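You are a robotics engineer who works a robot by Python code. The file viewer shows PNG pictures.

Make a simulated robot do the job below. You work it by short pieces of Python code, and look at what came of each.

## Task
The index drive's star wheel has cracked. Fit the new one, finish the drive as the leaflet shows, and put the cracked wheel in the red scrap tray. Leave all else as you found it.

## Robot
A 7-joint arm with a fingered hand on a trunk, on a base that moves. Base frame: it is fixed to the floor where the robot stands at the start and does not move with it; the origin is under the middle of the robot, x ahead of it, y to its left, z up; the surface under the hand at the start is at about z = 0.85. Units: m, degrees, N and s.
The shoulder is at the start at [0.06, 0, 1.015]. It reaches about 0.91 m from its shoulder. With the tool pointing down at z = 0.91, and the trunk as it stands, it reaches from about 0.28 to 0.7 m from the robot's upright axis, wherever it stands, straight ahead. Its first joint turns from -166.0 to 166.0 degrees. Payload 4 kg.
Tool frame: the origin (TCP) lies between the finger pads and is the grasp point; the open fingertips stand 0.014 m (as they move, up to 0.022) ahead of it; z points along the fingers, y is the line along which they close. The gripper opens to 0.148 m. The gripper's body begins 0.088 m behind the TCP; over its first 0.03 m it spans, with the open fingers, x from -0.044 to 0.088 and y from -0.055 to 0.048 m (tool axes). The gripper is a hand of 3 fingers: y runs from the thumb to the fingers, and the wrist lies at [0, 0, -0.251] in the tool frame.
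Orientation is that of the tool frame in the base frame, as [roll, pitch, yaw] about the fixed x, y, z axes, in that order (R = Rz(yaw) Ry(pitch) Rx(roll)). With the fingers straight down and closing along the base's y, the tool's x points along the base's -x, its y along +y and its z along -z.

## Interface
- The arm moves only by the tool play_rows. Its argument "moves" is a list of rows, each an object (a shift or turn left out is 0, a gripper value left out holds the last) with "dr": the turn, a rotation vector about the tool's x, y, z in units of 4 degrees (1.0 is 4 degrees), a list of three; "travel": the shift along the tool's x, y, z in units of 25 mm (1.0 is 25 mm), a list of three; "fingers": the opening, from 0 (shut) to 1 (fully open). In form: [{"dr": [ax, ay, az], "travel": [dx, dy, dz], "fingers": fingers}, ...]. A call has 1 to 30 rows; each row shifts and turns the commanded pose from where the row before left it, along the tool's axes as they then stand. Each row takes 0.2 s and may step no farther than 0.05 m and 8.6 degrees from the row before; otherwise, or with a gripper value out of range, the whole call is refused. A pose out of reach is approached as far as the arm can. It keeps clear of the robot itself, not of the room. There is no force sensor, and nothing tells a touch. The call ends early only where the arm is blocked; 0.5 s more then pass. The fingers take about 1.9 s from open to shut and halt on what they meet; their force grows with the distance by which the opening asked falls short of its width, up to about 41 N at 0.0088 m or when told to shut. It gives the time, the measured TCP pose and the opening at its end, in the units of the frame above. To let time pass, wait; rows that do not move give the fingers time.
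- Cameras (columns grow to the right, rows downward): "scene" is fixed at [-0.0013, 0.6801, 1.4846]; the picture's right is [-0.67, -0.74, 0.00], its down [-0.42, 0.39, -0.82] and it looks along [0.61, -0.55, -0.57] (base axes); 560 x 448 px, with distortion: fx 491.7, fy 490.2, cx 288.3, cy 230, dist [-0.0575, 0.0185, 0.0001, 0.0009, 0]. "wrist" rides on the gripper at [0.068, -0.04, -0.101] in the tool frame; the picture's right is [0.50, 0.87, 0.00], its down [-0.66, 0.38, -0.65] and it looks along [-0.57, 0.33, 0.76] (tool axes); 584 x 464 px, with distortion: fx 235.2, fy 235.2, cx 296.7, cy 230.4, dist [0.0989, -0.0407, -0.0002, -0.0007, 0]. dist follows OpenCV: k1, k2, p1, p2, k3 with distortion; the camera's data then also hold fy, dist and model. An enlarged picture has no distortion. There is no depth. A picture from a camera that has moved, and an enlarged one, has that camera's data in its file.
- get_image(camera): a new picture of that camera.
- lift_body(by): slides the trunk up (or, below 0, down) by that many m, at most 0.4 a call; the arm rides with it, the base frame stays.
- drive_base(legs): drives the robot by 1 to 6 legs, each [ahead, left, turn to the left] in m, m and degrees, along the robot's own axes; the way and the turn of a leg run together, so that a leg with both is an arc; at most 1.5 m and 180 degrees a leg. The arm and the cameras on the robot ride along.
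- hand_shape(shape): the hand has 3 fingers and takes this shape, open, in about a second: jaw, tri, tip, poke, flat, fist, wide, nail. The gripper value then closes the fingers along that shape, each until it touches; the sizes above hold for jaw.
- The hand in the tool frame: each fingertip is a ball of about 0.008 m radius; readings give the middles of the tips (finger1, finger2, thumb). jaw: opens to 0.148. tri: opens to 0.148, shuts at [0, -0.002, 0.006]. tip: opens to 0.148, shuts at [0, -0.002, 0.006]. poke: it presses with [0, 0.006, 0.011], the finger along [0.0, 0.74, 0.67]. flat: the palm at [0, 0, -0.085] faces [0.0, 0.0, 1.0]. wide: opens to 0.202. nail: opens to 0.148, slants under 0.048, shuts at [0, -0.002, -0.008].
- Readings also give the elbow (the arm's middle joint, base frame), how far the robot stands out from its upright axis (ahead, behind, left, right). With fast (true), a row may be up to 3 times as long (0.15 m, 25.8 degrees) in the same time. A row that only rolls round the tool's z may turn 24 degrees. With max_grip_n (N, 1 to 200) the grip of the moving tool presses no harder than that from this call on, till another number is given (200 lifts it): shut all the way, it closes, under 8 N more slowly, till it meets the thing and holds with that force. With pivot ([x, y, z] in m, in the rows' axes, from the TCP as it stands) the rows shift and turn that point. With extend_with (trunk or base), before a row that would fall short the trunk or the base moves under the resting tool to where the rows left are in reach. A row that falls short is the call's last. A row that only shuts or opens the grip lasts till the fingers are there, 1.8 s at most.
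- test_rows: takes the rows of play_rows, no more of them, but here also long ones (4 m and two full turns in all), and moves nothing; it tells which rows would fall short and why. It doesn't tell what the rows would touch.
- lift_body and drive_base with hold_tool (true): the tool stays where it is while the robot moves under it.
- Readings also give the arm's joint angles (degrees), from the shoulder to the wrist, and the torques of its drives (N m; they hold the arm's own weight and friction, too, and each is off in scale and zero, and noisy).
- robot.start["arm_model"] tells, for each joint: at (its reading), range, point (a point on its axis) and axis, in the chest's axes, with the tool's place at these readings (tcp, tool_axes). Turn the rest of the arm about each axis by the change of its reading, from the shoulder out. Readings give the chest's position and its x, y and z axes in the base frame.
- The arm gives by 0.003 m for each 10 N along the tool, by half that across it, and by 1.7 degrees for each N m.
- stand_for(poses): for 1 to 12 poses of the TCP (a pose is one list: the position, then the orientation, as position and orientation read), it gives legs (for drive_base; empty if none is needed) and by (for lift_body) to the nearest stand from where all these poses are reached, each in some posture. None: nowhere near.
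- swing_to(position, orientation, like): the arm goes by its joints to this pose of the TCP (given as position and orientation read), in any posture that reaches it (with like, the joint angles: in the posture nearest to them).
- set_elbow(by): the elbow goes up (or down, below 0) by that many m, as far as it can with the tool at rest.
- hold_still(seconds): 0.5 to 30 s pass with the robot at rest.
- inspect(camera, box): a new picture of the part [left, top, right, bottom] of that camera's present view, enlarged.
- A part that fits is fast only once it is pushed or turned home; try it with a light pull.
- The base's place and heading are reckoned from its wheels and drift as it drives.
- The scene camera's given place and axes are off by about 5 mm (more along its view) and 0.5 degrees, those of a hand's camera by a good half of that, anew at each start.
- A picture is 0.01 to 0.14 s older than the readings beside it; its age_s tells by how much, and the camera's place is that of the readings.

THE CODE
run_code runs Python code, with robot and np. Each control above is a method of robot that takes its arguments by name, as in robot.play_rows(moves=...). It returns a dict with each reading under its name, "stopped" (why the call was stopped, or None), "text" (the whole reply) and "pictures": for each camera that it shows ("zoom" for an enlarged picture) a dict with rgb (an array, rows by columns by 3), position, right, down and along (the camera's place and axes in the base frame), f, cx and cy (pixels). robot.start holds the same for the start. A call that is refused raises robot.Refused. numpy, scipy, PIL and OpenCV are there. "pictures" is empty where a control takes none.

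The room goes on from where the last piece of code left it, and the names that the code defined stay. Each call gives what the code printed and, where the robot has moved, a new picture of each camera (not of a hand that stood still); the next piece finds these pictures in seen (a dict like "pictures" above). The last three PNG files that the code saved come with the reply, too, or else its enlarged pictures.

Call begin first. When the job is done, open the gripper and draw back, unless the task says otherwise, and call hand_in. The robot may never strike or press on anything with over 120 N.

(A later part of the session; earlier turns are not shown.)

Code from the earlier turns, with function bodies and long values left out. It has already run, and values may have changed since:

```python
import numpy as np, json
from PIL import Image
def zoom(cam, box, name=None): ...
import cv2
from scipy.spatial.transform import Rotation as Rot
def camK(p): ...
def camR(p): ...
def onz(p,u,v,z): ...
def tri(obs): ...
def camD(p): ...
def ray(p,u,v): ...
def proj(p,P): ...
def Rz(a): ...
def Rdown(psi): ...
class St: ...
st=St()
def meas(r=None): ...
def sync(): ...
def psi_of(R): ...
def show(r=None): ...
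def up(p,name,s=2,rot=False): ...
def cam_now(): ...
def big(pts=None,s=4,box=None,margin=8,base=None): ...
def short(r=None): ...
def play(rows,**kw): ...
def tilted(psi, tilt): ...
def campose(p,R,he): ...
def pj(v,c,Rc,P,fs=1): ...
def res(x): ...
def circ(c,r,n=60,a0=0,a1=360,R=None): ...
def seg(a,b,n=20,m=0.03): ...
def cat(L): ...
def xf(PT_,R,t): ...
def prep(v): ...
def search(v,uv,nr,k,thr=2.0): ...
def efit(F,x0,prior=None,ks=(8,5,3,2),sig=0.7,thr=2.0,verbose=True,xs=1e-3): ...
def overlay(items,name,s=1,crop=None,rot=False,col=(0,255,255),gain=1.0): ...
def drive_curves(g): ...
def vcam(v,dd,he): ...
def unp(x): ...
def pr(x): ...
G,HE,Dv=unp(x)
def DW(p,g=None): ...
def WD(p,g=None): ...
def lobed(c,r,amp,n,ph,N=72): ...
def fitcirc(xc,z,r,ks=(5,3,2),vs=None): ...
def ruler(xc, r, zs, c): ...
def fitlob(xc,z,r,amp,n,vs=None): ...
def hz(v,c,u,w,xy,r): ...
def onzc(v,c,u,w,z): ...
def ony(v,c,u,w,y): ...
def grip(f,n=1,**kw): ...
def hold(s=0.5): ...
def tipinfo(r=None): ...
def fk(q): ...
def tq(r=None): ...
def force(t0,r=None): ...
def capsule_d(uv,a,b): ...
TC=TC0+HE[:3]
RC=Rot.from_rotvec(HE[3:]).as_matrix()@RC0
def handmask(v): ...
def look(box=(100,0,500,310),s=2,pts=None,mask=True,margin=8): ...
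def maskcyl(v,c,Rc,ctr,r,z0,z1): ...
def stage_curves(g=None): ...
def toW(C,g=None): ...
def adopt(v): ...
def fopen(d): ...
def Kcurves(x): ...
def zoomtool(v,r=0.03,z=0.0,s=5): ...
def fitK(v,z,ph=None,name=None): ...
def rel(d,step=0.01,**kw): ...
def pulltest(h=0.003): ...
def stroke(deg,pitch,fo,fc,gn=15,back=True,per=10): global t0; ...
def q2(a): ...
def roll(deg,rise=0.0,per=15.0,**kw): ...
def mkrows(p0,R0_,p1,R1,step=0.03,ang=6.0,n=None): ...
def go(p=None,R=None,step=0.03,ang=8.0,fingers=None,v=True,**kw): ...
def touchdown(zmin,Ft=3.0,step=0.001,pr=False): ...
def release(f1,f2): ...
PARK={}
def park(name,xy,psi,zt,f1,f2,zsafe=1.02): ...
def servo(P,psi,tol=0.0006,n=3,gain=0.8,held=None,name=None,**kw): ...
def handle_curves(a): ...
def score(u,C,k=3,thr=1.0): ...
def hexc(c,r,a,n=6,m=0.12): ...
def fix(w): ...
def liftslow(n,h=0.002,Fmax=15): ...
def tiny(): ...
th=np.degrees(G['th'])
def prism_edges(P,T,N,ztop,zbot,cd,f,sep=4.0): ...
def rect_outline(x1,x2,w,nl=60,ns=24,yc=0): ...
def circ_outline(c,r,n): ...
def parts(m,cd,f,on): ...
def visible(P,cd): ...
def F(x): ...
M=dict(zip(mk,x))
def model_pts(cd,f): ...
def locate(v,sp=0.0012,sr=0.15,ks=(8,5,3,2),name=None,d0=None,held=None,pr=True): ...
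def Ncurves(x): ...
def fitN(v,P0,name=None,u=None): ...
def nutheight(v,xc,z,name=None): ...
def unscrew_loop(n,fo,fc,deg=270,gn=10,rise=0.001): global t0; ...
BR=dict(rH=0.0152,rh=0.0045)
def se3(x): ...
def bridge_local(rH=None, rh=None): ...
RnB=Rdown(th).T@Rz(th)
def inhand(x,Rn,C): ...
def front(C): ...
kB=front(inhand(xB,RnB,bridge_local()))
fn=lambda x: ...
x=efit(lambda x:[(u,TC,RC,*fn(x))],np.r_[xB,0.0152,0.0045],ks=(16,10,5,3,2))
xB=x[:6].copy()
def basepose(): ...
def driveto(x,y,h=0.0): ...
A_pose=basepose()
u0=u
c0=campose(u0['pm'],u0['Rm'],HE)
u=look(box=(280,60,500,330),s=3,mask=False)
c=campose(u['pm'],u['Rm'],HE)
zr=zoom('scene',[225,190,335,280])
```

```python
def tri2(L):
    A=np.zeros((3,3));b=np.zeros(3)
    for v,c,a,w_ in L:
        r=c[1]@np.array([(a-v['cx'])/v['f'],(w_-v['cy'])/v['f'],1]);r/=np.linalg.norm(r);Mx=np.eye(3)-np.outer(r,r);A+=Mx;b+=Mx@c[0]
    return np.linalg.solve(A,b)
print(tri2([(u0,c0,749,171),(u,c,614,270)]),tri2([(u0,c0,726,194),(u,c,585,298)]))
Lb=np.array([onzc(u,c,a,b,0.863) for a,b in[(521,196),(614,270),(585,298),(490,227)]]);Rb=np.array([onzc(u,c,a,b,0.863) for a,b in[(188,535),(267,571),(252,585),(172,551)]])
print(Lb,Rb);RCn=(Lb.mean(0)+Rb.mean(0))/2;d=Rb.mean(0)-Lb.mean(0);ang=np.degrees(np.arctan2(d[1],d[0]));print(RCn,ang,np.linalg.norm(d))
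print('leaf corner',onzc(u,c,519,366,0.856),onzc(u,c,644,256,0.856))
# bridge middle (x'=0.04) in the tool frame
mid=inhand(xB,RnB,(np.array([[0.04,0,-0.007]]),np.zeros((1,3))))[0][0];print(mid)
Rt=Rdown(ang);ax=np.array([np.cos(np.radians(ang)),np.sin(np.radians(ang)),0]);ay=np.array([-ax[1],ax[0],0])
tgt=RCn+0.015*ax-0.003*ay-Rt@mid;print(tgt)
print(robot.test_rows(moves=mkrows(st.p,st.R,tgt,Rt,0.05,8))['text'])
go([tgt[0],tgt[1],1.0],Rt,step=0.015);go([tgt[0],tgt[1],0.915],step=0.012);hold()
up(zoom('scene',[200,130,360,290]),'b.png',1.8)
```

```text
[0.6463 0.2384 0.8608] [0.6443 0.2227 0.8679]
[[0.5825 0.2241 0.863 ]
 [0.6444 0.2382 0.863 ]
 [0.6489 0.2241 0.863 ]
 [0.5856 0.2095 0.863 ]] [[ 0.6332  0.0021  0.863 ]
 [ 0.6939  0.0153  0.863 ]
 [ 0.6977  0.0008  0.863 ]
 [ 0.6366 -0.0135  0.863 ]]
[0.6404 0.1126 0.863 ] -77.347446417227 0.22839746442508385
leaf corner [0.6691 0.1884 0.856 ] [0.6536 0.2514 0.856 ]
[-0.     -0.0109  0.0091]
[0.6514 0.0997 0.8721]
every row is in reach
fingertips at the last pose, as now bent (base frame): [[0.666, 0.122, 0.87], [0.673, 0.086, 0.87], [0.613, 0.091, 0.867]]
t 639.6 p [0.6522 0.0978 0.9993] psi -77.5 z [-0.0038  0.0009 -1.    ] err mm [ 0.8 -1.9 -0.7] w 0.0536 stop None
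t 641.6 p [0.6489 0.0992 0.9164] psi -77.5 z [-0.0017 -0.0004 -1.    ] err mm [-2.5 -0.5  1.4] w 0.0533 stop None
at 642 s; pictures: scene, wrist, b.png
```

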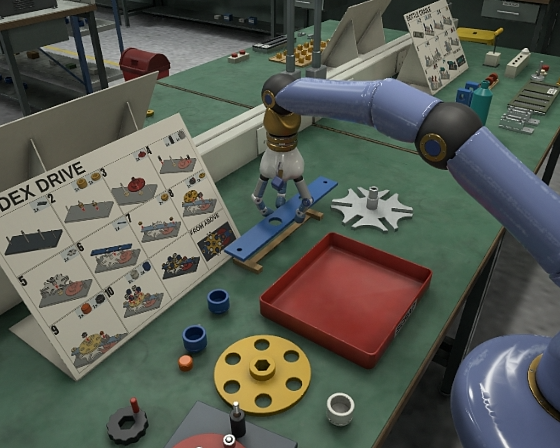

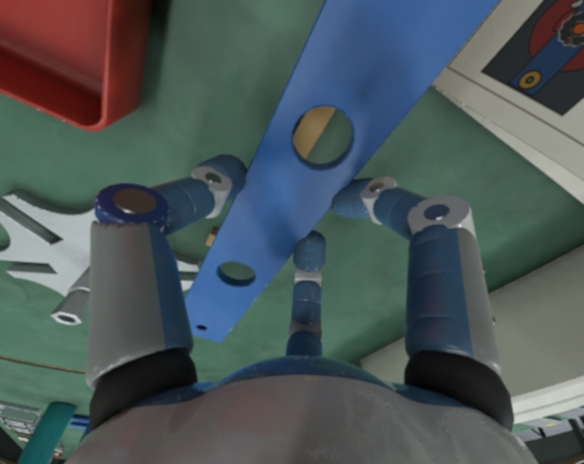

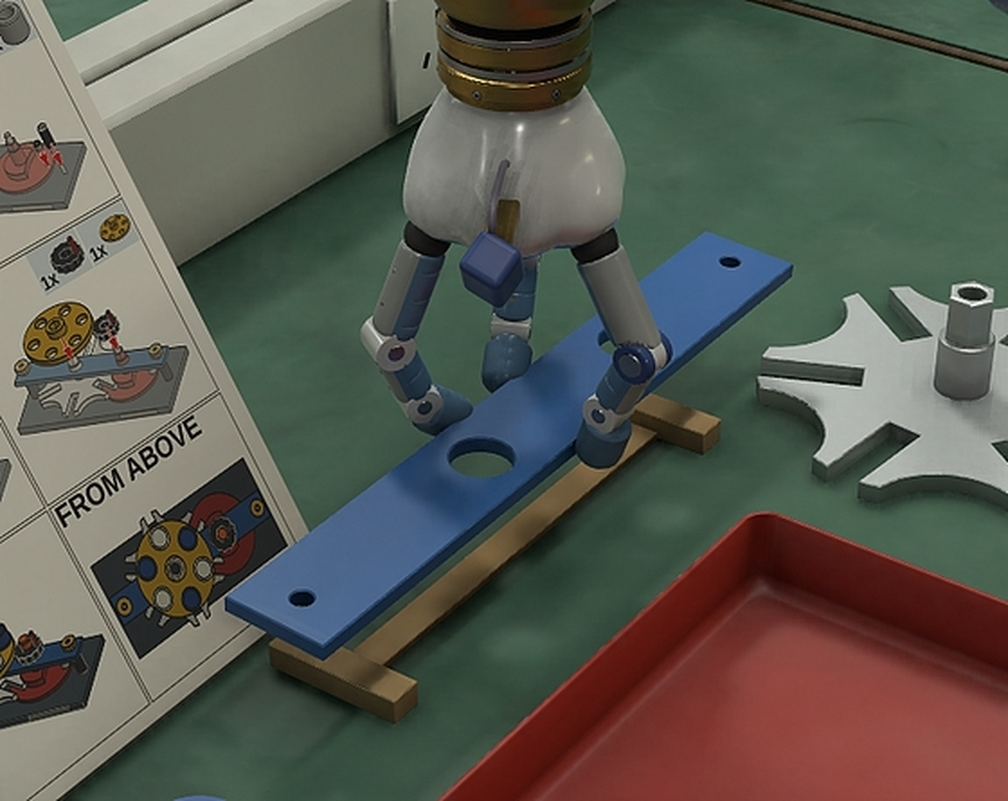

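```python
wf=fix(cam_now());print('wheel hub',onz(wf,67,319,0.851+0.062))
tgt2=tgt-0.025*ax
go([tgt2[0],tgt2[1],0.915],step=0.01);go([tgt2[0],tgt2[1],0.881],step=0.006)
touchdown(0.866,Ft=4.0,pr=True)
PARK['bridge']=dict(p=meas()[0].copy(),R=meas()[1].copy())
grip(0.45);hold();grip(0.55);hold();grip(0.66);hold();print(st.r['fingertips']);rel([0,0,0.02],step=0.006);rel([0,0,0.06],step=0.02);hold()
up(zoom('scene',[200,130,360,290]),'b.png',1.8)
```

```text
wheel hub [ 0.5843 -0.1091  0.913 ]
t 643.0 p [0.646  0.1239 0.914 ] psi -77.5 z [-0.0017 -0.0004 -1.    ] err mm [ 0.1 -0.2 -1. ] w 0.0533 stop None
t 644.7 p [0.647  0.1248 0.8794] psi -77.5 z [-0.0017 -0.0004 -1.    ] err mm [ 1.1  0.7 -1.6] w 0.0533 stop None
    0.879 [0.6456 0.124  0.8757] [-0.3 -0.1  0.5]
    0.878 [0.6456 0.124  0.8757] [-0.7 -0.2  0.5]
    0.877 [0.6468 0.1245 0.8749] [0.1 0.1 0.3]
    0.876 [0.6452 0.1248 0.8738] [-0.7 -0.   1.3]
    0.875 [0.6449 0.1237 0.8736] [ 0.4  0.3 -0.2]
    0.874 [0.6453 0.1237 0.8732] [-0.8 -0.   0.7]
    0.873 [0.6451 0.1234 0.8723] [-0.8 -0.1  2.2]
    0.872 [0.6453 0.1234 0.872 ] [-1.4 -0.3  3.3]
    0.871 [0.6453 0.1234 0.8718] [-1.5 -0.3  4.2]
touch at cmd 0.8710 read 0.8718 [-1.5 -0.3  4.2]
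[[0.0494, 0.0288, 0.0058], [-0.0489, 0.0275, 0.0059], [0.0002, -0.0569, 0.005]]
at 657 s; pictures: scene, wrist, b.png
```

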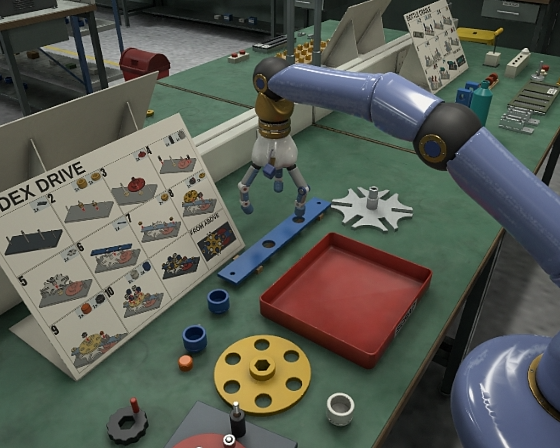

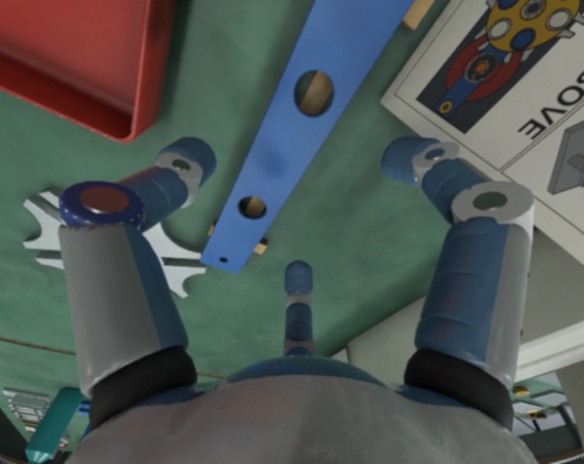

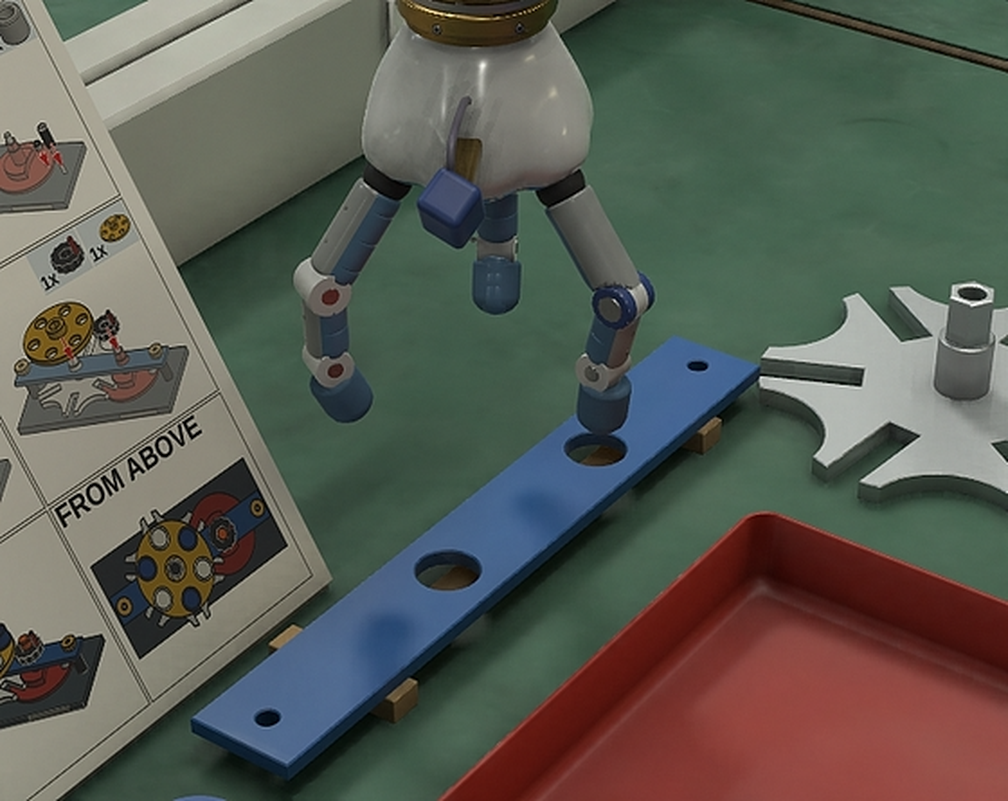

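```python
from scipy.ndimage import distance_transform_edt
def relocate(v,name=None,held=None,span=0.024,extra_pr=True):
    c,Rc=vcam(v,np.zeros(6),HE)
    if held is not None:
        if callable(held): held(v,c,Rc)
        else: maskcyl(v,c,Rc,v['pm'],held[0],v['pm'][2]+held[1],v['pm'][2]+held[2])
    im=prep(v);gx=cv2.Sobel(im,cv2.CV_32F,1,0)/8;gy=cv2.Sobel(im,cv2.CV_32F,0,1)/8
    P,T,_=model_pts(WD(c),v['f']);best=[]
    H_,W_=v['ok'].shape
    gx=cv2.GaussianBlur(gx,(0,0),1.5);gy=cv2.GaussianBlur(gy,(0,0),1.5)
    for dth in np.arange(-1.5,1.6,0.5):
        g=dict(G);g['th']+=np.radians(dth);Pw,Tw=toW((P,T),g)
        uv0=pj(v,c,Rc,Pw);d=pj(v,c,Rc,Pw+Tw*1e-4)-uv0;d/=np.linalg.norm(d,axis=1)[:,None];nr=np.c_[-d[:,1],d[:,0]]
        for dx in np.arange(-span,span+1e-6,0.0015):
            for dy in np.arange(-span,span+1e-6,0.0015):
                uv=np.round(pj(v,c,Rc,Pw+[dx,dy,0])).astype(int);k=(uv[:,0]>=0)&(uv[:,0]<W_)&(uv[:,1]>=0)&(uv[:,1]<H_);k[k]=v['ok'][uv[k,1],uv[k,0]]>0
                e=np.linalg.norm(gx[uv[k,1],uv[k,0]]*nr[k,0:1]+gy[uv[k,1],uv[k,0]]*nr[k,1:2],axis=1)
                best.append((np.minimum(e,3).sum(),dx,dy,dth))
    best.sort(reverse=True);print(np.round(best[0],4),np.round(best[10],4))
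    _,dx,dy,dth=best[0];G['ox']+=dx;G['oy']+=dy;G['th']+=np.radians(dth)
    locate(v,sp=0.004,sr=0.3,name=name);absorb([v])
    return locate(v,name=name)
def absorb(vs):
    """move the drive model so that seen = read on average (x, y, z, yaw)"""
    global th
    dp=np.mean([v['d'][:3] for v in vs],0);dz=np.mean([v['d'][5] for v in vs]);p0=np.mean([v['p'] for v in vs],0)
    o=np.array([G['ox'],G['oy'],G['oz']]);o=Rz(-np.degrees(dz))@(o-p0)+p0-dp*[1,1,0]
    G['ox'],G['oy']=o[:2];G['th']-=dz;th=np.degrees(G['th']);print('drive at',o,th)
go([0.40,0.10,1.08],-20,v=False)
driveto(*A_pose)
go(DW([0.04,-0.01,0.20]),-7,fingers=1.0);hold()
v=relocate(look(box=(90,0,500,300),s=2),name='a.png')
```

```text
base [-0.1392  0.4086  0.    ] None [0.2799 0.4735 1.079 ]
t 665.5 p [0.2629 0.6108 1.061 ] psi -7.0 z [ 0.0019  0.0015 -1.    ] err mm [ 2.5  1.1 -4.3] w 0.148 stop None
[523.5114  -0.003   -0.003   -0.5   ] [472.2468  -0.0015  -0.003   -1.    ]
edges 178/234, med |r| 0.51 px
seen-read [-1.9  1.5  1.8] [-0.42 -0.06 -0.37] sd [0.3  0.27 0.17] | seen-cmd [ 0.63  2.25 -2.43] [-0.24 -0.18 -0.47]
drive at [0.2528 0.6459 0.8653] -67.22461989063638
edges 179/235, med |r| 0.59 px
seen-read [-0.  -0.3  1.7] [-0.33 -0.07  0.  ] sd [0.27 0.25 0.17] | seen-cmd [ 2.5   0.41 -2.48] [-0.16 -0.19 -0.1 ]
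at 666 s; pictures: scene, wrist, a.png
```

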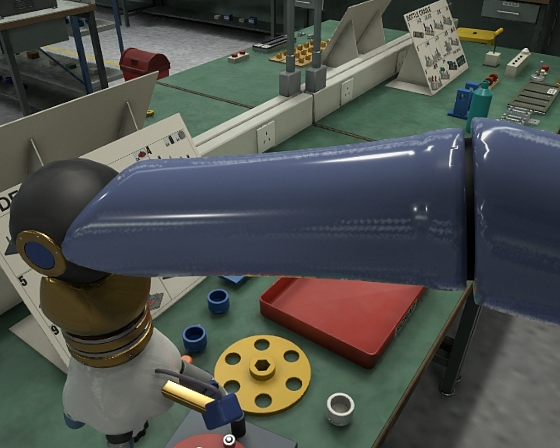

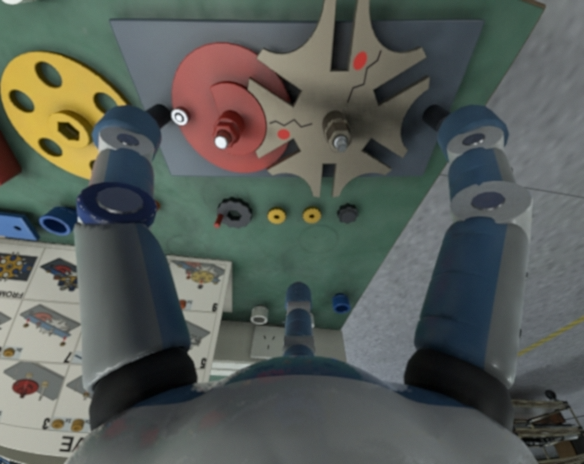

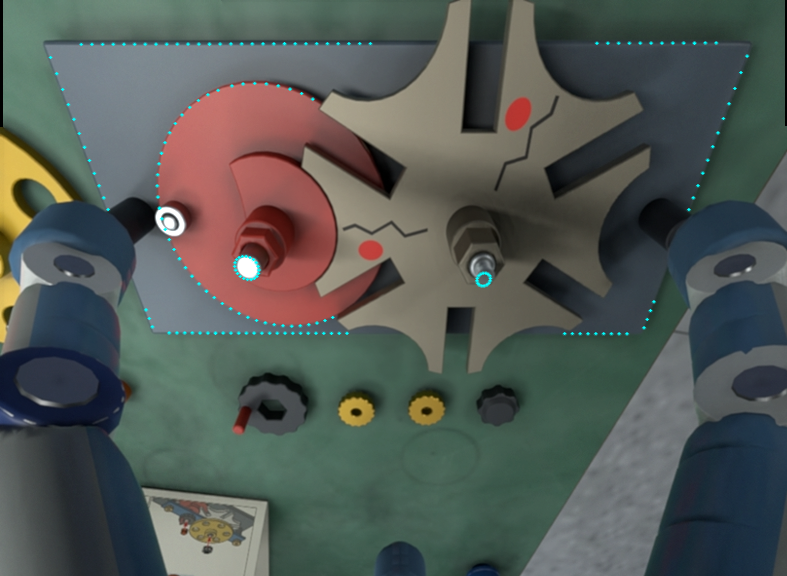

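```python
adopt(v);V2=[]
for P,psi in [(DW([0.03,-0.0,0.19]),-7),(DW([0.02,0.0,0.17]),-70),(DW([0.05,0.02,0.18]),-180),(DW([0.05,0.0,0.17]),70)]:
    go(P,psi,v=False);hold();vv=locate(look(box=(100,0,500,300),s=3));V2.append(vv)
def star_outline(s,z=0.0,n=8):
    ws,rb,R,rc,C=s['ws'],s['rb'],s['R'],s['rc'],s['C'];xt=np.sqrt(R*R-ws*ws)
    aR=np.arccos((R*R+C*C-rc*rc)/(2*R*C));bR=np.degrees(np.arccos((rc*rc+C*C-R*R)/(2*rc*C)))
    t1=R*np.array([np.cos(np.pi/6-aR),np.sin(np.pi/6-aR),0])
    L=[seg([rb,-ws,0],[rb,ws,0],max(2,n//2),0.2),seg([rb,ws,0],[xt,ws,0],n,0.08),seg([xt,-ws,0],[rb,-ws,0],n,0.08),seg([xt,ws,0],t1,2,0.3),seg(t1*[1,-1,1],[xt,-ws,0],2,0.3)]
    Pa,Ta=circ([C*np.cos(np.pi/6),C*0.5,0],rc,2*n,210-bR,210+bR);L.append((Pa,-Ta))
    S1=cat(L);P,T=cat([xf(S1,Rz(60*i),np.array([0,0,z])) for i in range(6)])
    return P,T,np.c_[T[:,1],-T[:,0],0*T[:,0]]
SW=dict(ws=0.0085,rb=0.046,R=0.096,rc=0.037,C=0.11,zt=0.0265,zb=0.018)
overlay([(V2[0],*V2[0]['cam'],toW(xf(star_outline(SW,SW['zt'])[:2],Rz(30),np.zeros(3)))[0])],'a.png',1.2,gain=1.3)
```

```text
edges 164/233, med |r| 0.46 px
seen-read [-1.5  0.7  0.5] [-0.54 -0.26 -0.06] sd [0.21 0.2  0.11] | seen-cmd [-1.37  0.6   1.07] [-0.36 -0.38 -0.14]
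edges 166/233, med |r| 0.54 px
seen-read [ 1.6 -1.2  2.9] [0.12 0.23 0.2 ] sd [0.16 0.13 0.25] | seen-cmd [-1.98 -0.19  3.25] [0.27 0.41 0.32]
edges 178/235, med |r| 0.37 px
seen-read [ 1.5 -2.  -0.1] [-0.1   0.03 -0.01] sd [0.17 0.15 0.1 ] | seen-cmd [-0.78 -0.15  3.66] [0.   0.25 0.21]
edges 139/236, med |r| 0.52 px
seen-read [ 0.3 -0.3  0.7] [-0.41 -0.03 -0.03] sd [0.15 0.13 0.16] | seen-cmd [-0.92  0.86  2.92] [-0.34  0.17 -0.11]
at 677 s; pictures: scene, wrist, a.png
```

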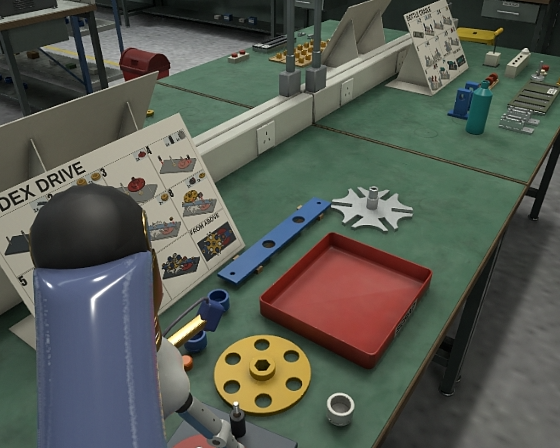

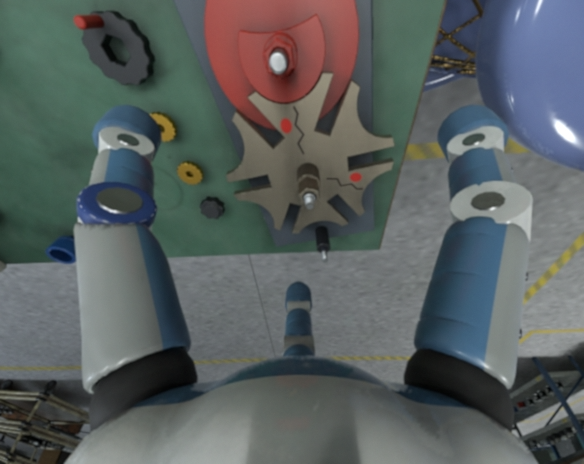

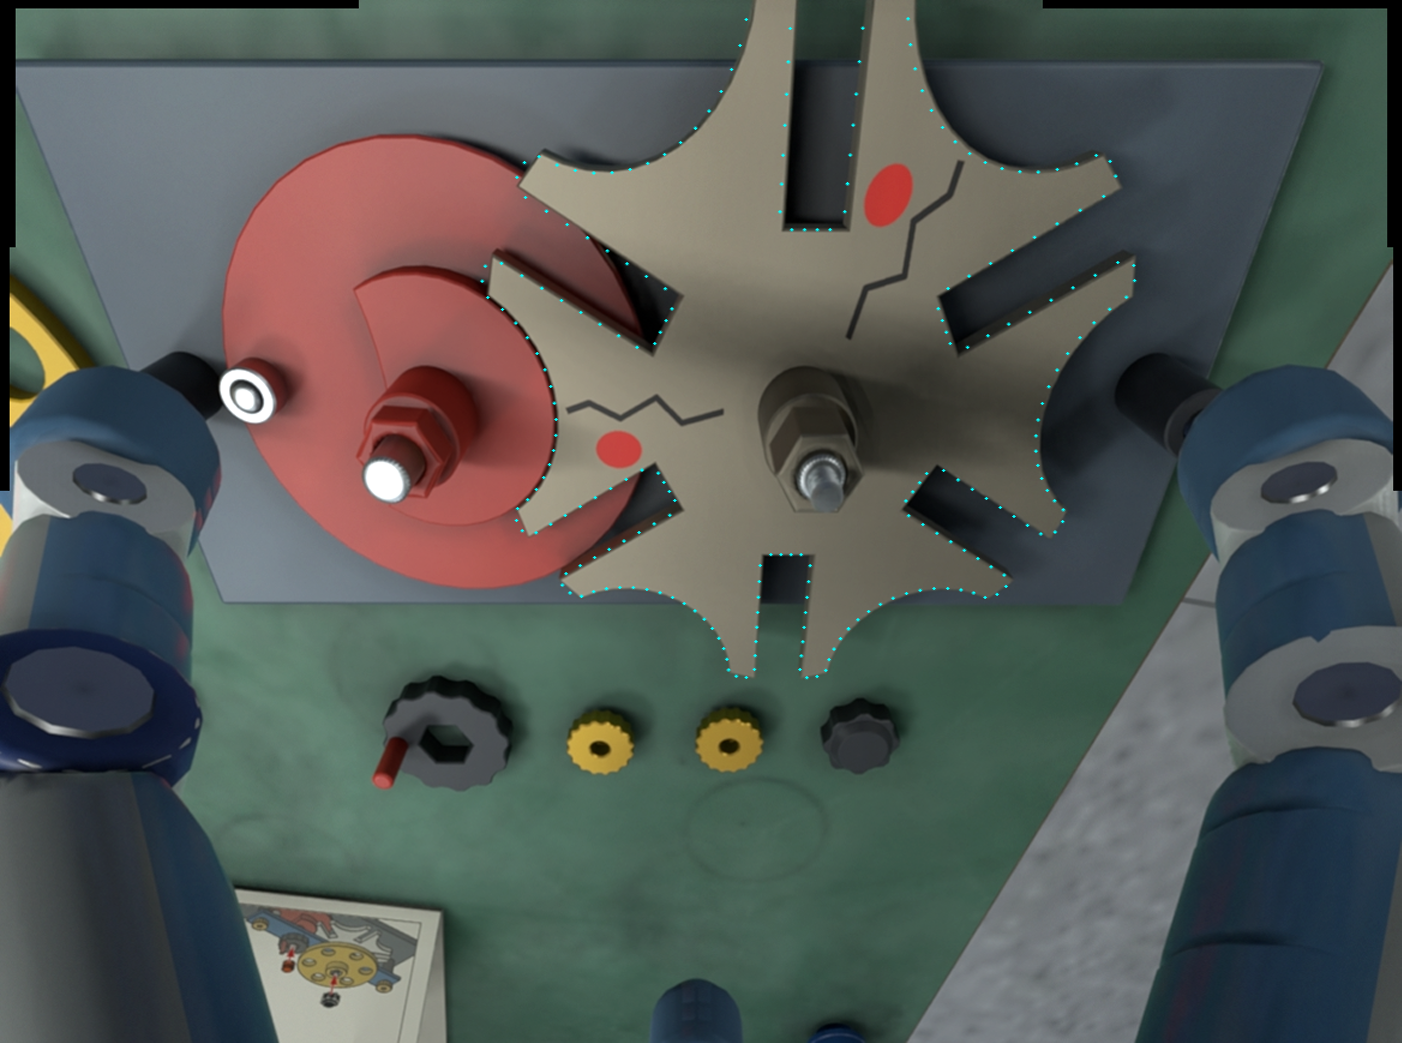

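```python
Q0=dict(SW);Q0.update(sx=0,sy=0,sa=np.radians(30),zh=0.080,rhx=0.0112,zS=0.0955,rS=0.003,zD=0.0825,rD=0.0056,dx=0.1097,dy=0,rl=0.0362,zl=0.027,xpin=0.1647,ypin=0,zpin=0.028,rpin=0.0075,zhub=0.057,rhub=0.0128,gx=G['ox'],gy=G['oy'],gth=G['th'],zN=G['zN'],rN=G['rN'])
qk=list(Q0)
def stage2(q,cd,f):
    P,T,k=parts(M,cd,f,st.on);n0=len(P);k&=visible(P,cd)
    o=star_outline(q);Rs=Rz(np.degrees(q['sa']));t=np.array([q['sx'],q['sy'],0])
    Ps,Ts,ks_=prism_edges(o[0]@Rs.T+t,o[1]@Rs.T,o[2]@Rs.T,q['zt'],q['zb'],cd,f,3.0)
    E=cat([hexc(t+[0,0,q['zh']],q['rhx'],q['sa']-np.pi/6,5),circ([0,0,q['zS']],q['rS'],16),circ([G['xO'],0,q['zD']],q['rD'],20),circ([q['dx'],q['dy'],q['zl']],q['rl'],16,70,110),circ([q['dx'],q['dy'],q['zl']],q['rl'],16,-110,-70),circ([q['xpin'],q['ypin'],q['zpin']],q['rpin'],20),circ([G['xN1'],0,q['zN']],q['rN'],12),circ([G['xN2'],0,q['zN']],q['rN'],12)])
    return np.vstack([P,Ps,E[0]]),np.vstack([T,Ts,E[1]]),np.r_[k,ks_,np.ones(len(E[0]),bool)]
sel=[stage2(Q0,WD(vv['cam'][0]),vv['f'])[2] for vv in V2]
def F(x):
    q=dict(zip(qk,x));d=x[len(qk):].reshape(-1,6);o=[];g=dict(G);g.update(ox=q['gx'],oy=q['gy'],th=q['gth'])
    for vv,dd,k in zip(V2,d,sel):
        P,T,_=stage2(q,WD(vv['cam'][0]),vv['f']);o.append((vv,*vcam(vv,dd,HE),*toW((P[k],T[k]),g)))
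    return o
xq=np.array([Q0[k] for k in qk]);sg=np.array([0.03 if k in('sa','gth') else 0.003 for k in qk])
prf=lambda x:np.r_[(x[:len(qk)]-xq)/sg,((x[len(qk):].reshape(-1,6)-[0,0,0.0005,0,0,0])/np.r_[[0.0007]*3,[np.radians(0.12)]*3]).ravel()]
x=efit(F,np.r_[xq,np.ravel([vv['d'] for vv in V2])],prf,ks=(7,5,3,2,2),sig=1.0)
Q=dict(zip(qk,x));print({k:round(float(a),4) for k,a in Q.items()},np.degrees(Q['sa']));d=x[len(qk):].reshape(-1,6);print(np.c_[d[:,:3]*1e3,np.degrees(d[:,3:])])
it=F(x);overlay([it[0]],'a.png',1.5,[150,80,1000,620],gain=1.3);overlay([it[2]],'b.png',1.0,gain=1.3)
```

```text
edges 2039/2414, med |r| 0.38 px
{'ws': 0.0087, 'rb': 0.0457, 'R': 0.0943, 'rc': 0.037, 'C': 0.1099, 'zt': 0.0286, 'zb': 0.0189, 'sx': 0.0001, 'sy': -0.0004, 'sa': 0.5219, 'zh': 0.0797, 'rhx': 0.0113, 'zS': 0.0952, 'rS': 0.003, 'zD': 0.083, 'rD': 0.0049, 'dx': 0.1093, 'dy': -0.0004, 'rl': 0.0353, 'zl': 0.0282, 'xpin': 0.1659, 'ypin': -0.0005, 'zpin': 0.0267, 'rpin': 0.0078, 'zhub': 0.057, 'rhub': 0.0128, 'gx': 0.252, 'gy': 0.6474, 'gth': -1.1741, 'zN': 0.065, 'rN': 0.003} 29.905278411333175
[[-0.9157  0.08   -0.0706 -0.0399 -0.0486  0.0876]
 [ 0.6169  0.1757  1.8835  0.005  -0.0259  0.0133]
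 [ 0.631  -0.4883 -0.039  -0.0814  0.0274 -0.0509]
 [-0.2835  0.1581  1.0023 -0.2477 -0.0297 -0.0411]]
at 677 s; pictures: a.png, b.png
```

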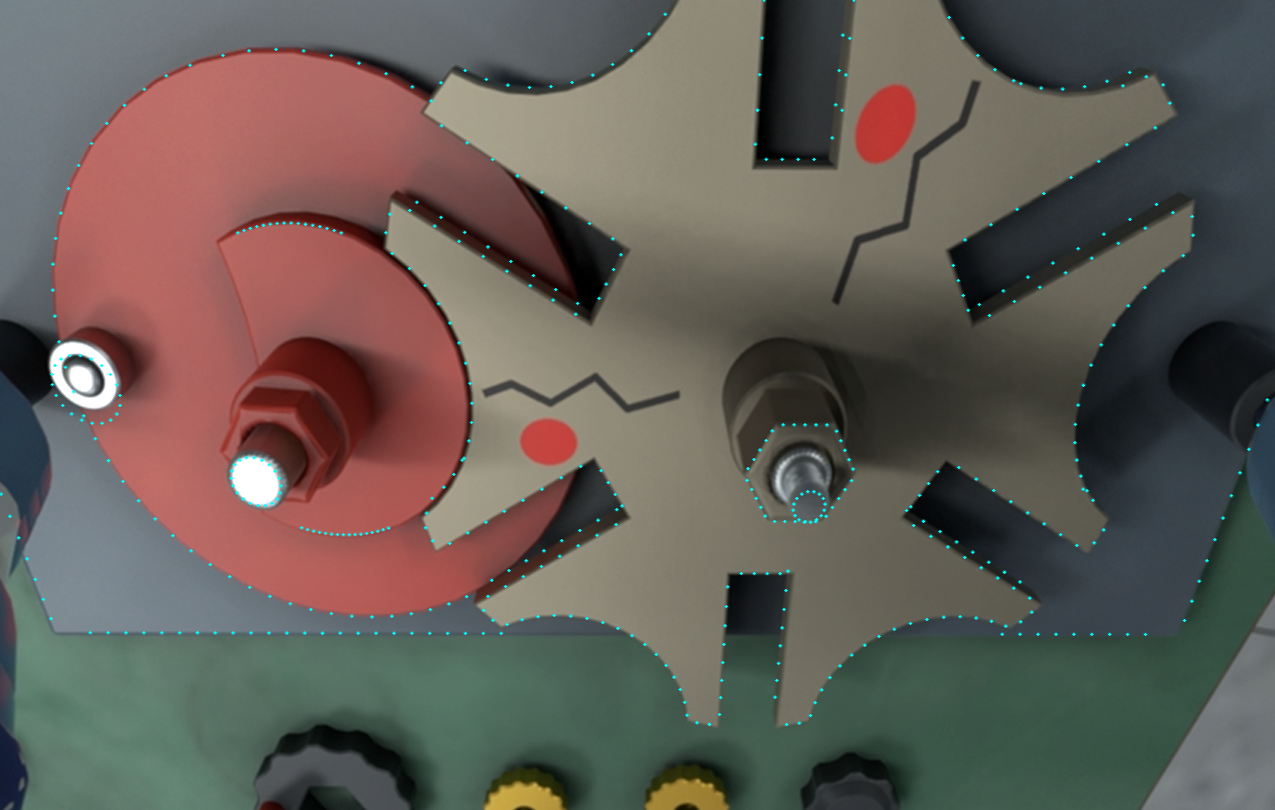

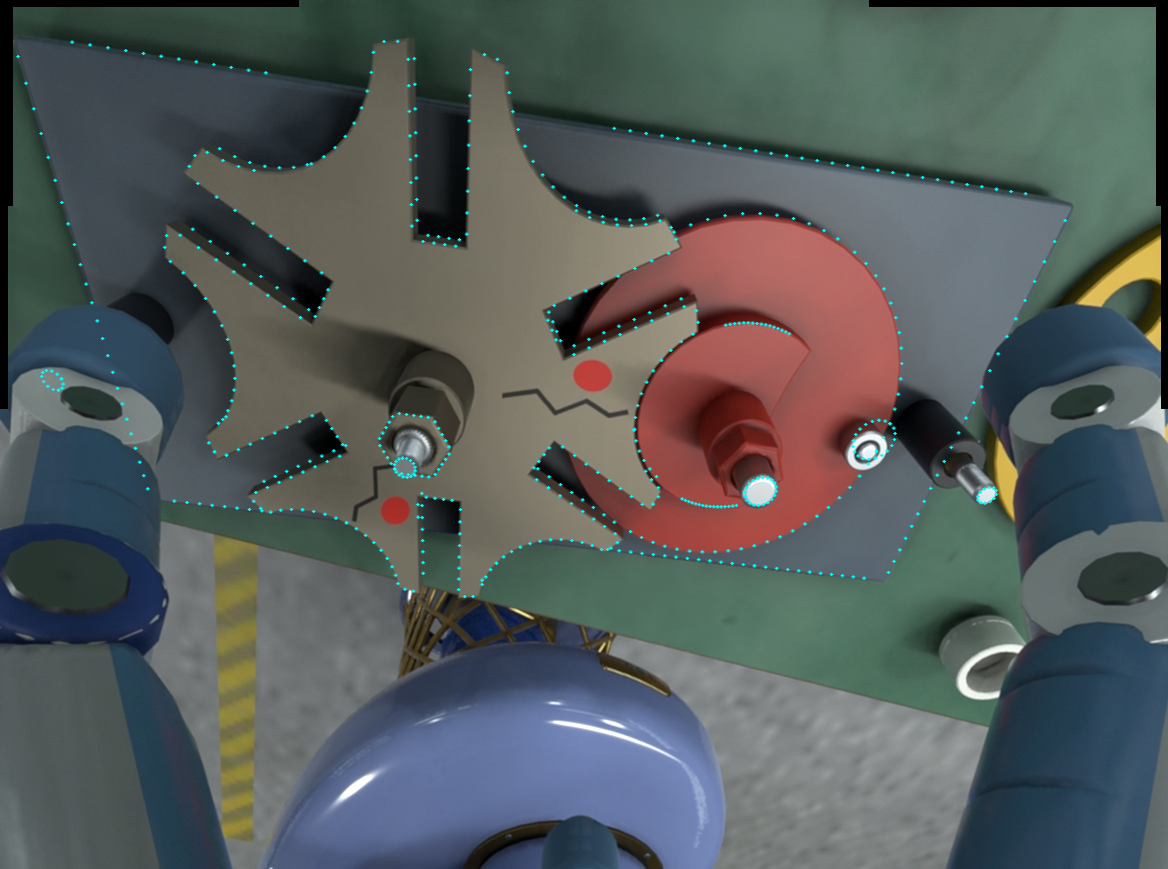

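```python
G.update(ox=Q['gx'],oy=Q['gy'],th=Q['gth'],zS=Q['zS'],zD=Q['zD'],rD=Q['rD'],zN=Q['zN'],rN=Q['rN']);th=np.degrees(G['th'])
for k in SW: SW[k]=Q[k]
def star_edges(R,t,cd,f,hexa=True):
    """wheel frame: origin on the axis in the top face, slot along +x; cd = camera in the frame of (R,t)"""
    o=star_outline(SW);cl=R.T@(cd-t)
    P,T,k=prism_edges(*o,0.0,SW['zb']-SW['zt'],cl,f,3.0);C=(P[k],T[k])
    if hexa: C=cat([C,hexc([0,0,Q['zh']-SW['zt']],Q['rhx'],-np.pi/6,5)])
    return C
C_=star_edges(Rz(30),np.array([0,0,SW['zt']]),np.array([0,-0.08,0.2]),470)
st.extra=[]
sync();SP=DW([0,0,0.076]);ps=th+60
go(SP+[0,0,0.06],ps,fingers=0.26,v=False);go(SP+[0,0,0.035],v=False);v=servo(SP+[0,0,0.035],ps,n=2)
go(SP+[0,0,0.002],step=0.009,v=False);v=servo(SP,ps,n=3,name='a.png')
t0=tq();grip(0.19);hold();grip(0,max_grip_n=10);hold();print(tipinfo(),force(t0))
liftslow(6,0.003,Fmax=8)
```

```text
SHORT/STOP ['out of reach, approached as far as the arm can: row 1 (row 1: joint 6, 7 at its end (1 is at the shoulder); short by 0.005 m and 6.0 degrees)'] None
SHORT/STOP ['out of reach, approached as far as the arm can: row 1 (row 1: joint 6, 7 at its end (1 is at the shoulder); short by 0.01 m and 0.0 degrees)'] None
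servo err mm [-12.99  37.53 -45.14] deg [ -0.03  -0.3  -75.71]
SHORT/STOP ['out of reach, approached as far as the arm can: row 1 (row 1: joint 6, 7 at its end (1 is at the shoulder); short by 0.006 m and 7.0 degrees)'] None
servo err mm [-12.61  37.86 -44.63] deg [ -0.13   0.21 -75.73]
SHORT/STOP ['out of reach, approached as far as the arm can: row 4 (row 4: joint 6, 7 at its end (1 is at the shoulder); short by 0.008 m and 0.0 degrees)'] None
servo err mm [ -8.73  27.86 -56.93] deg [ -0.05   0.19 -75.66]
SHORT/STOP ['out of reach, approached as far as the arm can: row 1 (row 1: joint 6, 7 at its end (1 is at the shoulder); short by 0.006 m and 7.0 degrees)'] None
servo err mm [ -8.85  29.05 -56.69] deg [ -0.05   0.19 -75.66]
SHORT/STOP ['out of reach, approached as far as the arm can: row 1 (row 1: joint 6, 7 at its end (1 is at the shoulder); short by 0.007 m and 7.0 degrees)'] None
servo err mm [ -8.19  29.64 -55.47] deg [ -0.04   0.19 -75.66]
w 0.0000 r [6.7 7.9 6. ] z [7.2 6.3 5.8] [ 0.1016 -0.1618  0.0303]
0.9998 [0.2594 0.6167 0.9987] [-0.7  0.2 -0.2] w 0.0000 r [6.7 7.9 5.4] z [7.2 6.3 6. ]
1.0028 [0.2619 0.6153 1.0005] [ 1.   0.  -0.4] w 0.0000 r [6.7 7.9 5.4] z [7.2 6.3 6. ]
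1.0058 [0.2601 0.6156 1.004 ] [ 0.3  0.6 -0.7] w 0.0000 r [6.7 7.9 5.4] z [7.2 6.3 6. ]
1.0088 [0.2587 0.6146 1.0074] [-0.6 -0.1  0.4] w 0.0000 r [6.7 7.9 5.4] z [7.2 6.3 6. ]
1.0118 [0.2591 0.6146 1.009 ] [-0.6  0.1 -0.1] w 0.0000 r [6.7 7.9 5.4] z [7.2 6.3 6. ]
1.0148 [0.2591 0.6147 1.0126] [-0.5 -0.   1.2] w 0.0000 r [6.7 7.9 5.4] z [7.2 6.3 6. ]
at 691 s; pictures: scene, wrist, a.png
```

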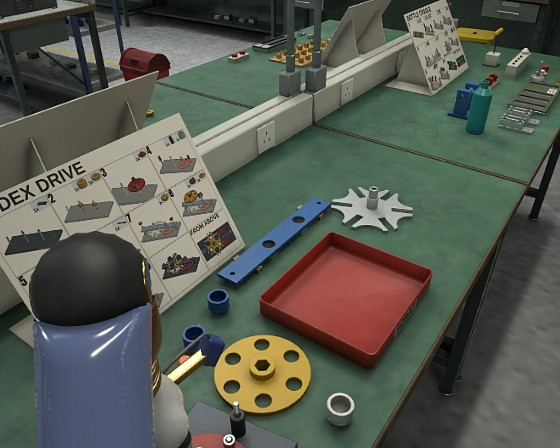

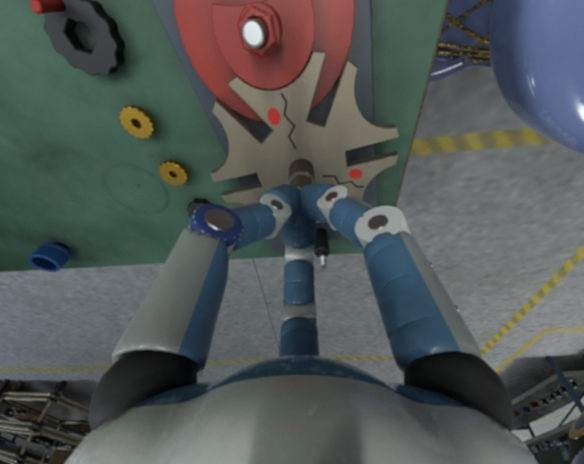

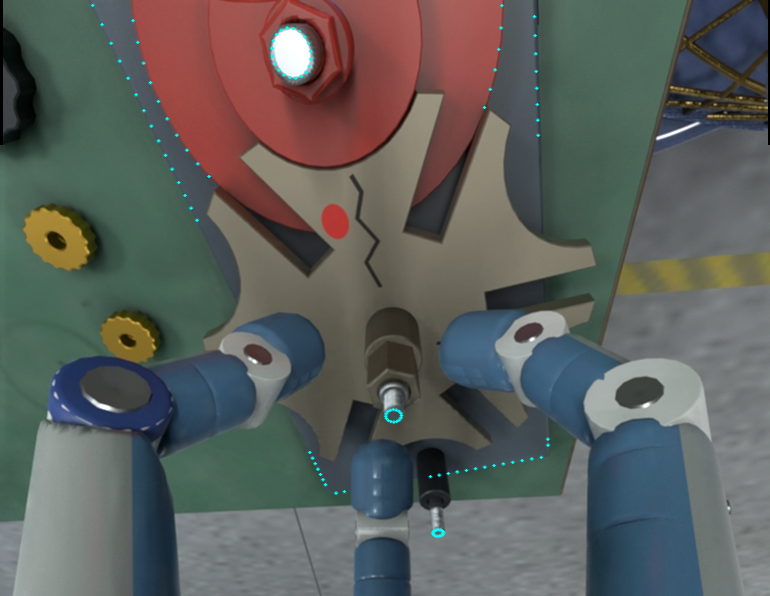

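```python
class Short(Exception): pass
def _go(p,R,step,ang,fingers,**kw):
    rows=mkrows(st.p,st.R,p,R,step,ang)
    if fingers is not None:
        for q in rows: q['fingers']=float(fingers)
    r=play(rows,**kw); st.p,st.R=mkrows.end
    if r['stopped'] or short(r):
        sync(); raise Short(str((short(r),r['stopped'])))
    return r
def go(p=None,R=None,step=0.03,ang=8.0,fingers=None,v=True,**kw):
    p=st.p.copy() if p is None else np.array(p,float)
    R=st.R if R is None else (Rdown(R) if np.isscalar(R) else R)
    d=(psi_of(R)-psi_of(st.R)+180)%360-180
    if abs(d)>20:
        b=basepose()[:2];az=lambda q:np.degrees(np.arctan2(q[1]-b[1],q[0]-b[0]-0.06))
        j7=st.r['joint angles'][6]+az(p)-az(st.p)
        d2=min((d,d+360,d-360),key=lambda a:abs(j7-a))
        if abs(d2)>170:
            p0,Rs=st.p.copy(),st.R.copy()
            for k in(1,2): _go(p0+(p-p0)*k/3,Rz(d2*k/3)@Rs,step,ang,fingers,**kw)
    r=_go(p,R,step,ang,fingers,**kw)
    if v: show()
    return r
_roll=roll
def roll(*a,**k):
    r=_roll(*a,**k)
    if st.bad: raise Short('roll')
    return r
print(st.r['joint angles']);sync();grip(0.26)
go(st.p+[0,0,0.03]);roll(150,per=12);print(st.r['joint angles'],psi_of(st.R))
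go(SP+[0,0,0.07],ps);print(st.r['joint angles'],st.r['elbow'])
```

```text
[-82.2, 76.7, -121.0, 103.0, 68.4, 115.9, 172.2]
Traceback (most recent call last):
  File "code65", line 31, in <module>
    go(st.p+[0,0,0.03]);roll(150,per=12);print(st.r['joint angles'],psi_of(st.R))
    ~~^^^^^^^^^^^^^^^^^
  File "code65", line 22, in go
    r=_go(p,R,step,ang,fingers,**kw)
  File "code65", line 9, in _go
    sync(); raise Short(str((short(r),r['stopped'])))
            ^^^^^^^^^^^^^^^^^^^^^^^^^^^^^^^^^^^^^^^^^
Short: (['out of reach, approached as far as the arm can: row 1 (row 1: joint 6, 7 at its end (1 is at the shoulder); short by 0.031 m and 0.0 degrees)'], None)
at 693 s; pictures: scene, wrist
```

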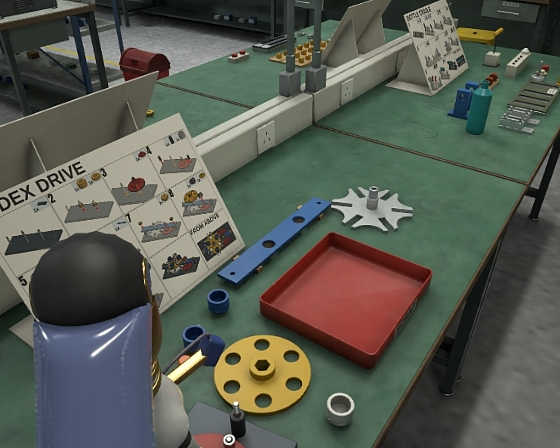

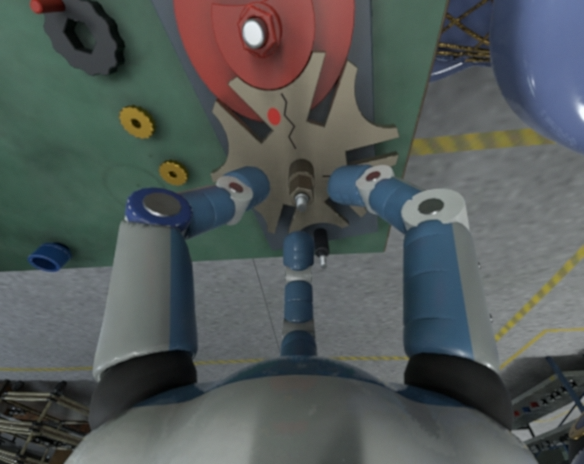

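```python
sync();print(st.p,st.r['elbow'])
roll(120,per=8);print(st.r['joint angles'],psi_of(st.R),st.r['elbow'])
go(st.p+[0,0,0.03]);roll(100,per=8);print(st.r['joint angles'],psi_of(st.R),st.r['elbow'])
go(SP+[0,0,0.07],ps);print(st.r['joint angles'],st.r['elbow'])
```

```text
[0.2591 0.6146 1.0124] [-0.0061, 0.7225, 1.1043]
[-95.5, 45.0, -98.7, 103.2, 45.0, 86.4, 71.4] -171.5996599098998 [-0.0677, 0.6419, 1.2575]
t 697.1 p [0.2587 0.6148 1.041 ] psi -171.5 z [ 0.0093  0.0085 -0.9999] err mm [-0.3  0.1 -1.4] w 0.0389 stop None
[-95.9, 20.7, -80.4, 99.3, 21.3, 77.4, -7.1] -71.60038673440707 [-0.0559, 0.5343, 1.3281]
t 702.3 p [0.2522 0.6469 1.0114] psi -7.0 z [ 0.0039  0.003  -1.    ] err mm [ 0.2 -0.6  0.2] w 0.0389 stop None
[-86.7, 17.5, -61.7, 100.4, 16.3, 71.6, -62.1] [-0.0429, 0.5238, 1.3297]
at 702 s; pictures: scene, wrist
```

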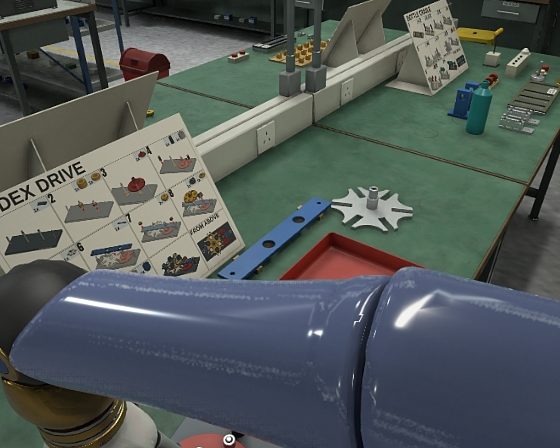

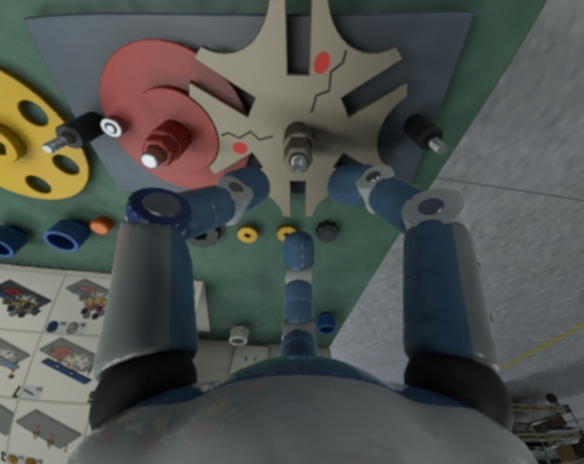

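```python
st.r=robot.set_elbow(by=0.03);print(st.r['joint angles'],st.r['elbow'])
_look=look
def look(box=(30,0,560,310),s=2,pts=None,mask=True,margin=8): return _look(box,s,pts,mask,margin)
go(SP+[0,0,0.035],ps,v=False);v=servo(SP+[0,0,0.035],ps,n=2)
go(SP+[0,0,0.001],step=0.009,v=False);v=servo(SP,ps,n=3,name='a.png')
assert np.linalg.norm(v['p']-SP)<0.002
t0=tq();grip(0.19);hold();grip(0,max_grip_n=10);hold();print(tipinfo(),force(t0))
liftslow(6,0.003,Fmax=8)
```

```text
[-76.7, 13.6, -48.0, 100.5, 10.7, 70.4, -56.9] [-0.0291, 0.4999, 1.3354]
servo err mm [ 0.46 -1.78  0.29] deg [-0.14 -0.1   0.17]
servo err mm [ 0.41  0.05 -0.36] deg [0.19 0.28 0.19]
servo err mm [ 0.27  0.81 -1.75] deg [ 0.24  0.26 -0.1 ]
servo err mm [ 0.09 -0.77  0.01] deg [-0.23 -0.26 -0.06]
servo err mm [-1.19 -0.61 -0.44] deg [0.31 0.34 0.18]
w 0.0173 r [16.8 15.3 16.2] z [5.7 4.8 5. ] [-1.111   0.9487 -1.1893]
0.9447 [0.2524 0.6466 0.9413] [-1.4  0.5 -3.8] w 0.0165 r [16.8 13.5 16.2] z [5.7 4.9 5. ]
0.9477 [0.2534 0.6471 0.945 ] [-1.   1.2 -6.4] w 0.0154 r [16.8 13.7 15. ] z [5.7 5.8 5.8]
0.9507 [0.2526 0.6465 0.9486] [ 1.   0.1 -3.8] w 0.0153 r [16.8 14.1 15. ] z [5.7 6.1 5.8]
0.9537 [0.2525 0.646  0.9514] [ 0.5 -1.1 -3.8] w 0.0154 r [16.8 13.8 16.4] z [5.7 6.4 5.8]
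0.9567 [0.2534 0.647  0.9537] [-1.4 -0.3 -3.4] w 0.0154 r [16.8 13.8 16.4] z [5.7 6.4 5.8]
0.9597 [0.252  0.6461 0.9567] [-0.3 -0.1 -2.9] w 0.0154 r [16.8 13.8 16.4] z [5.7 6.4 5.8]
at 716 s; pictures: scene, wrist, a.png
```

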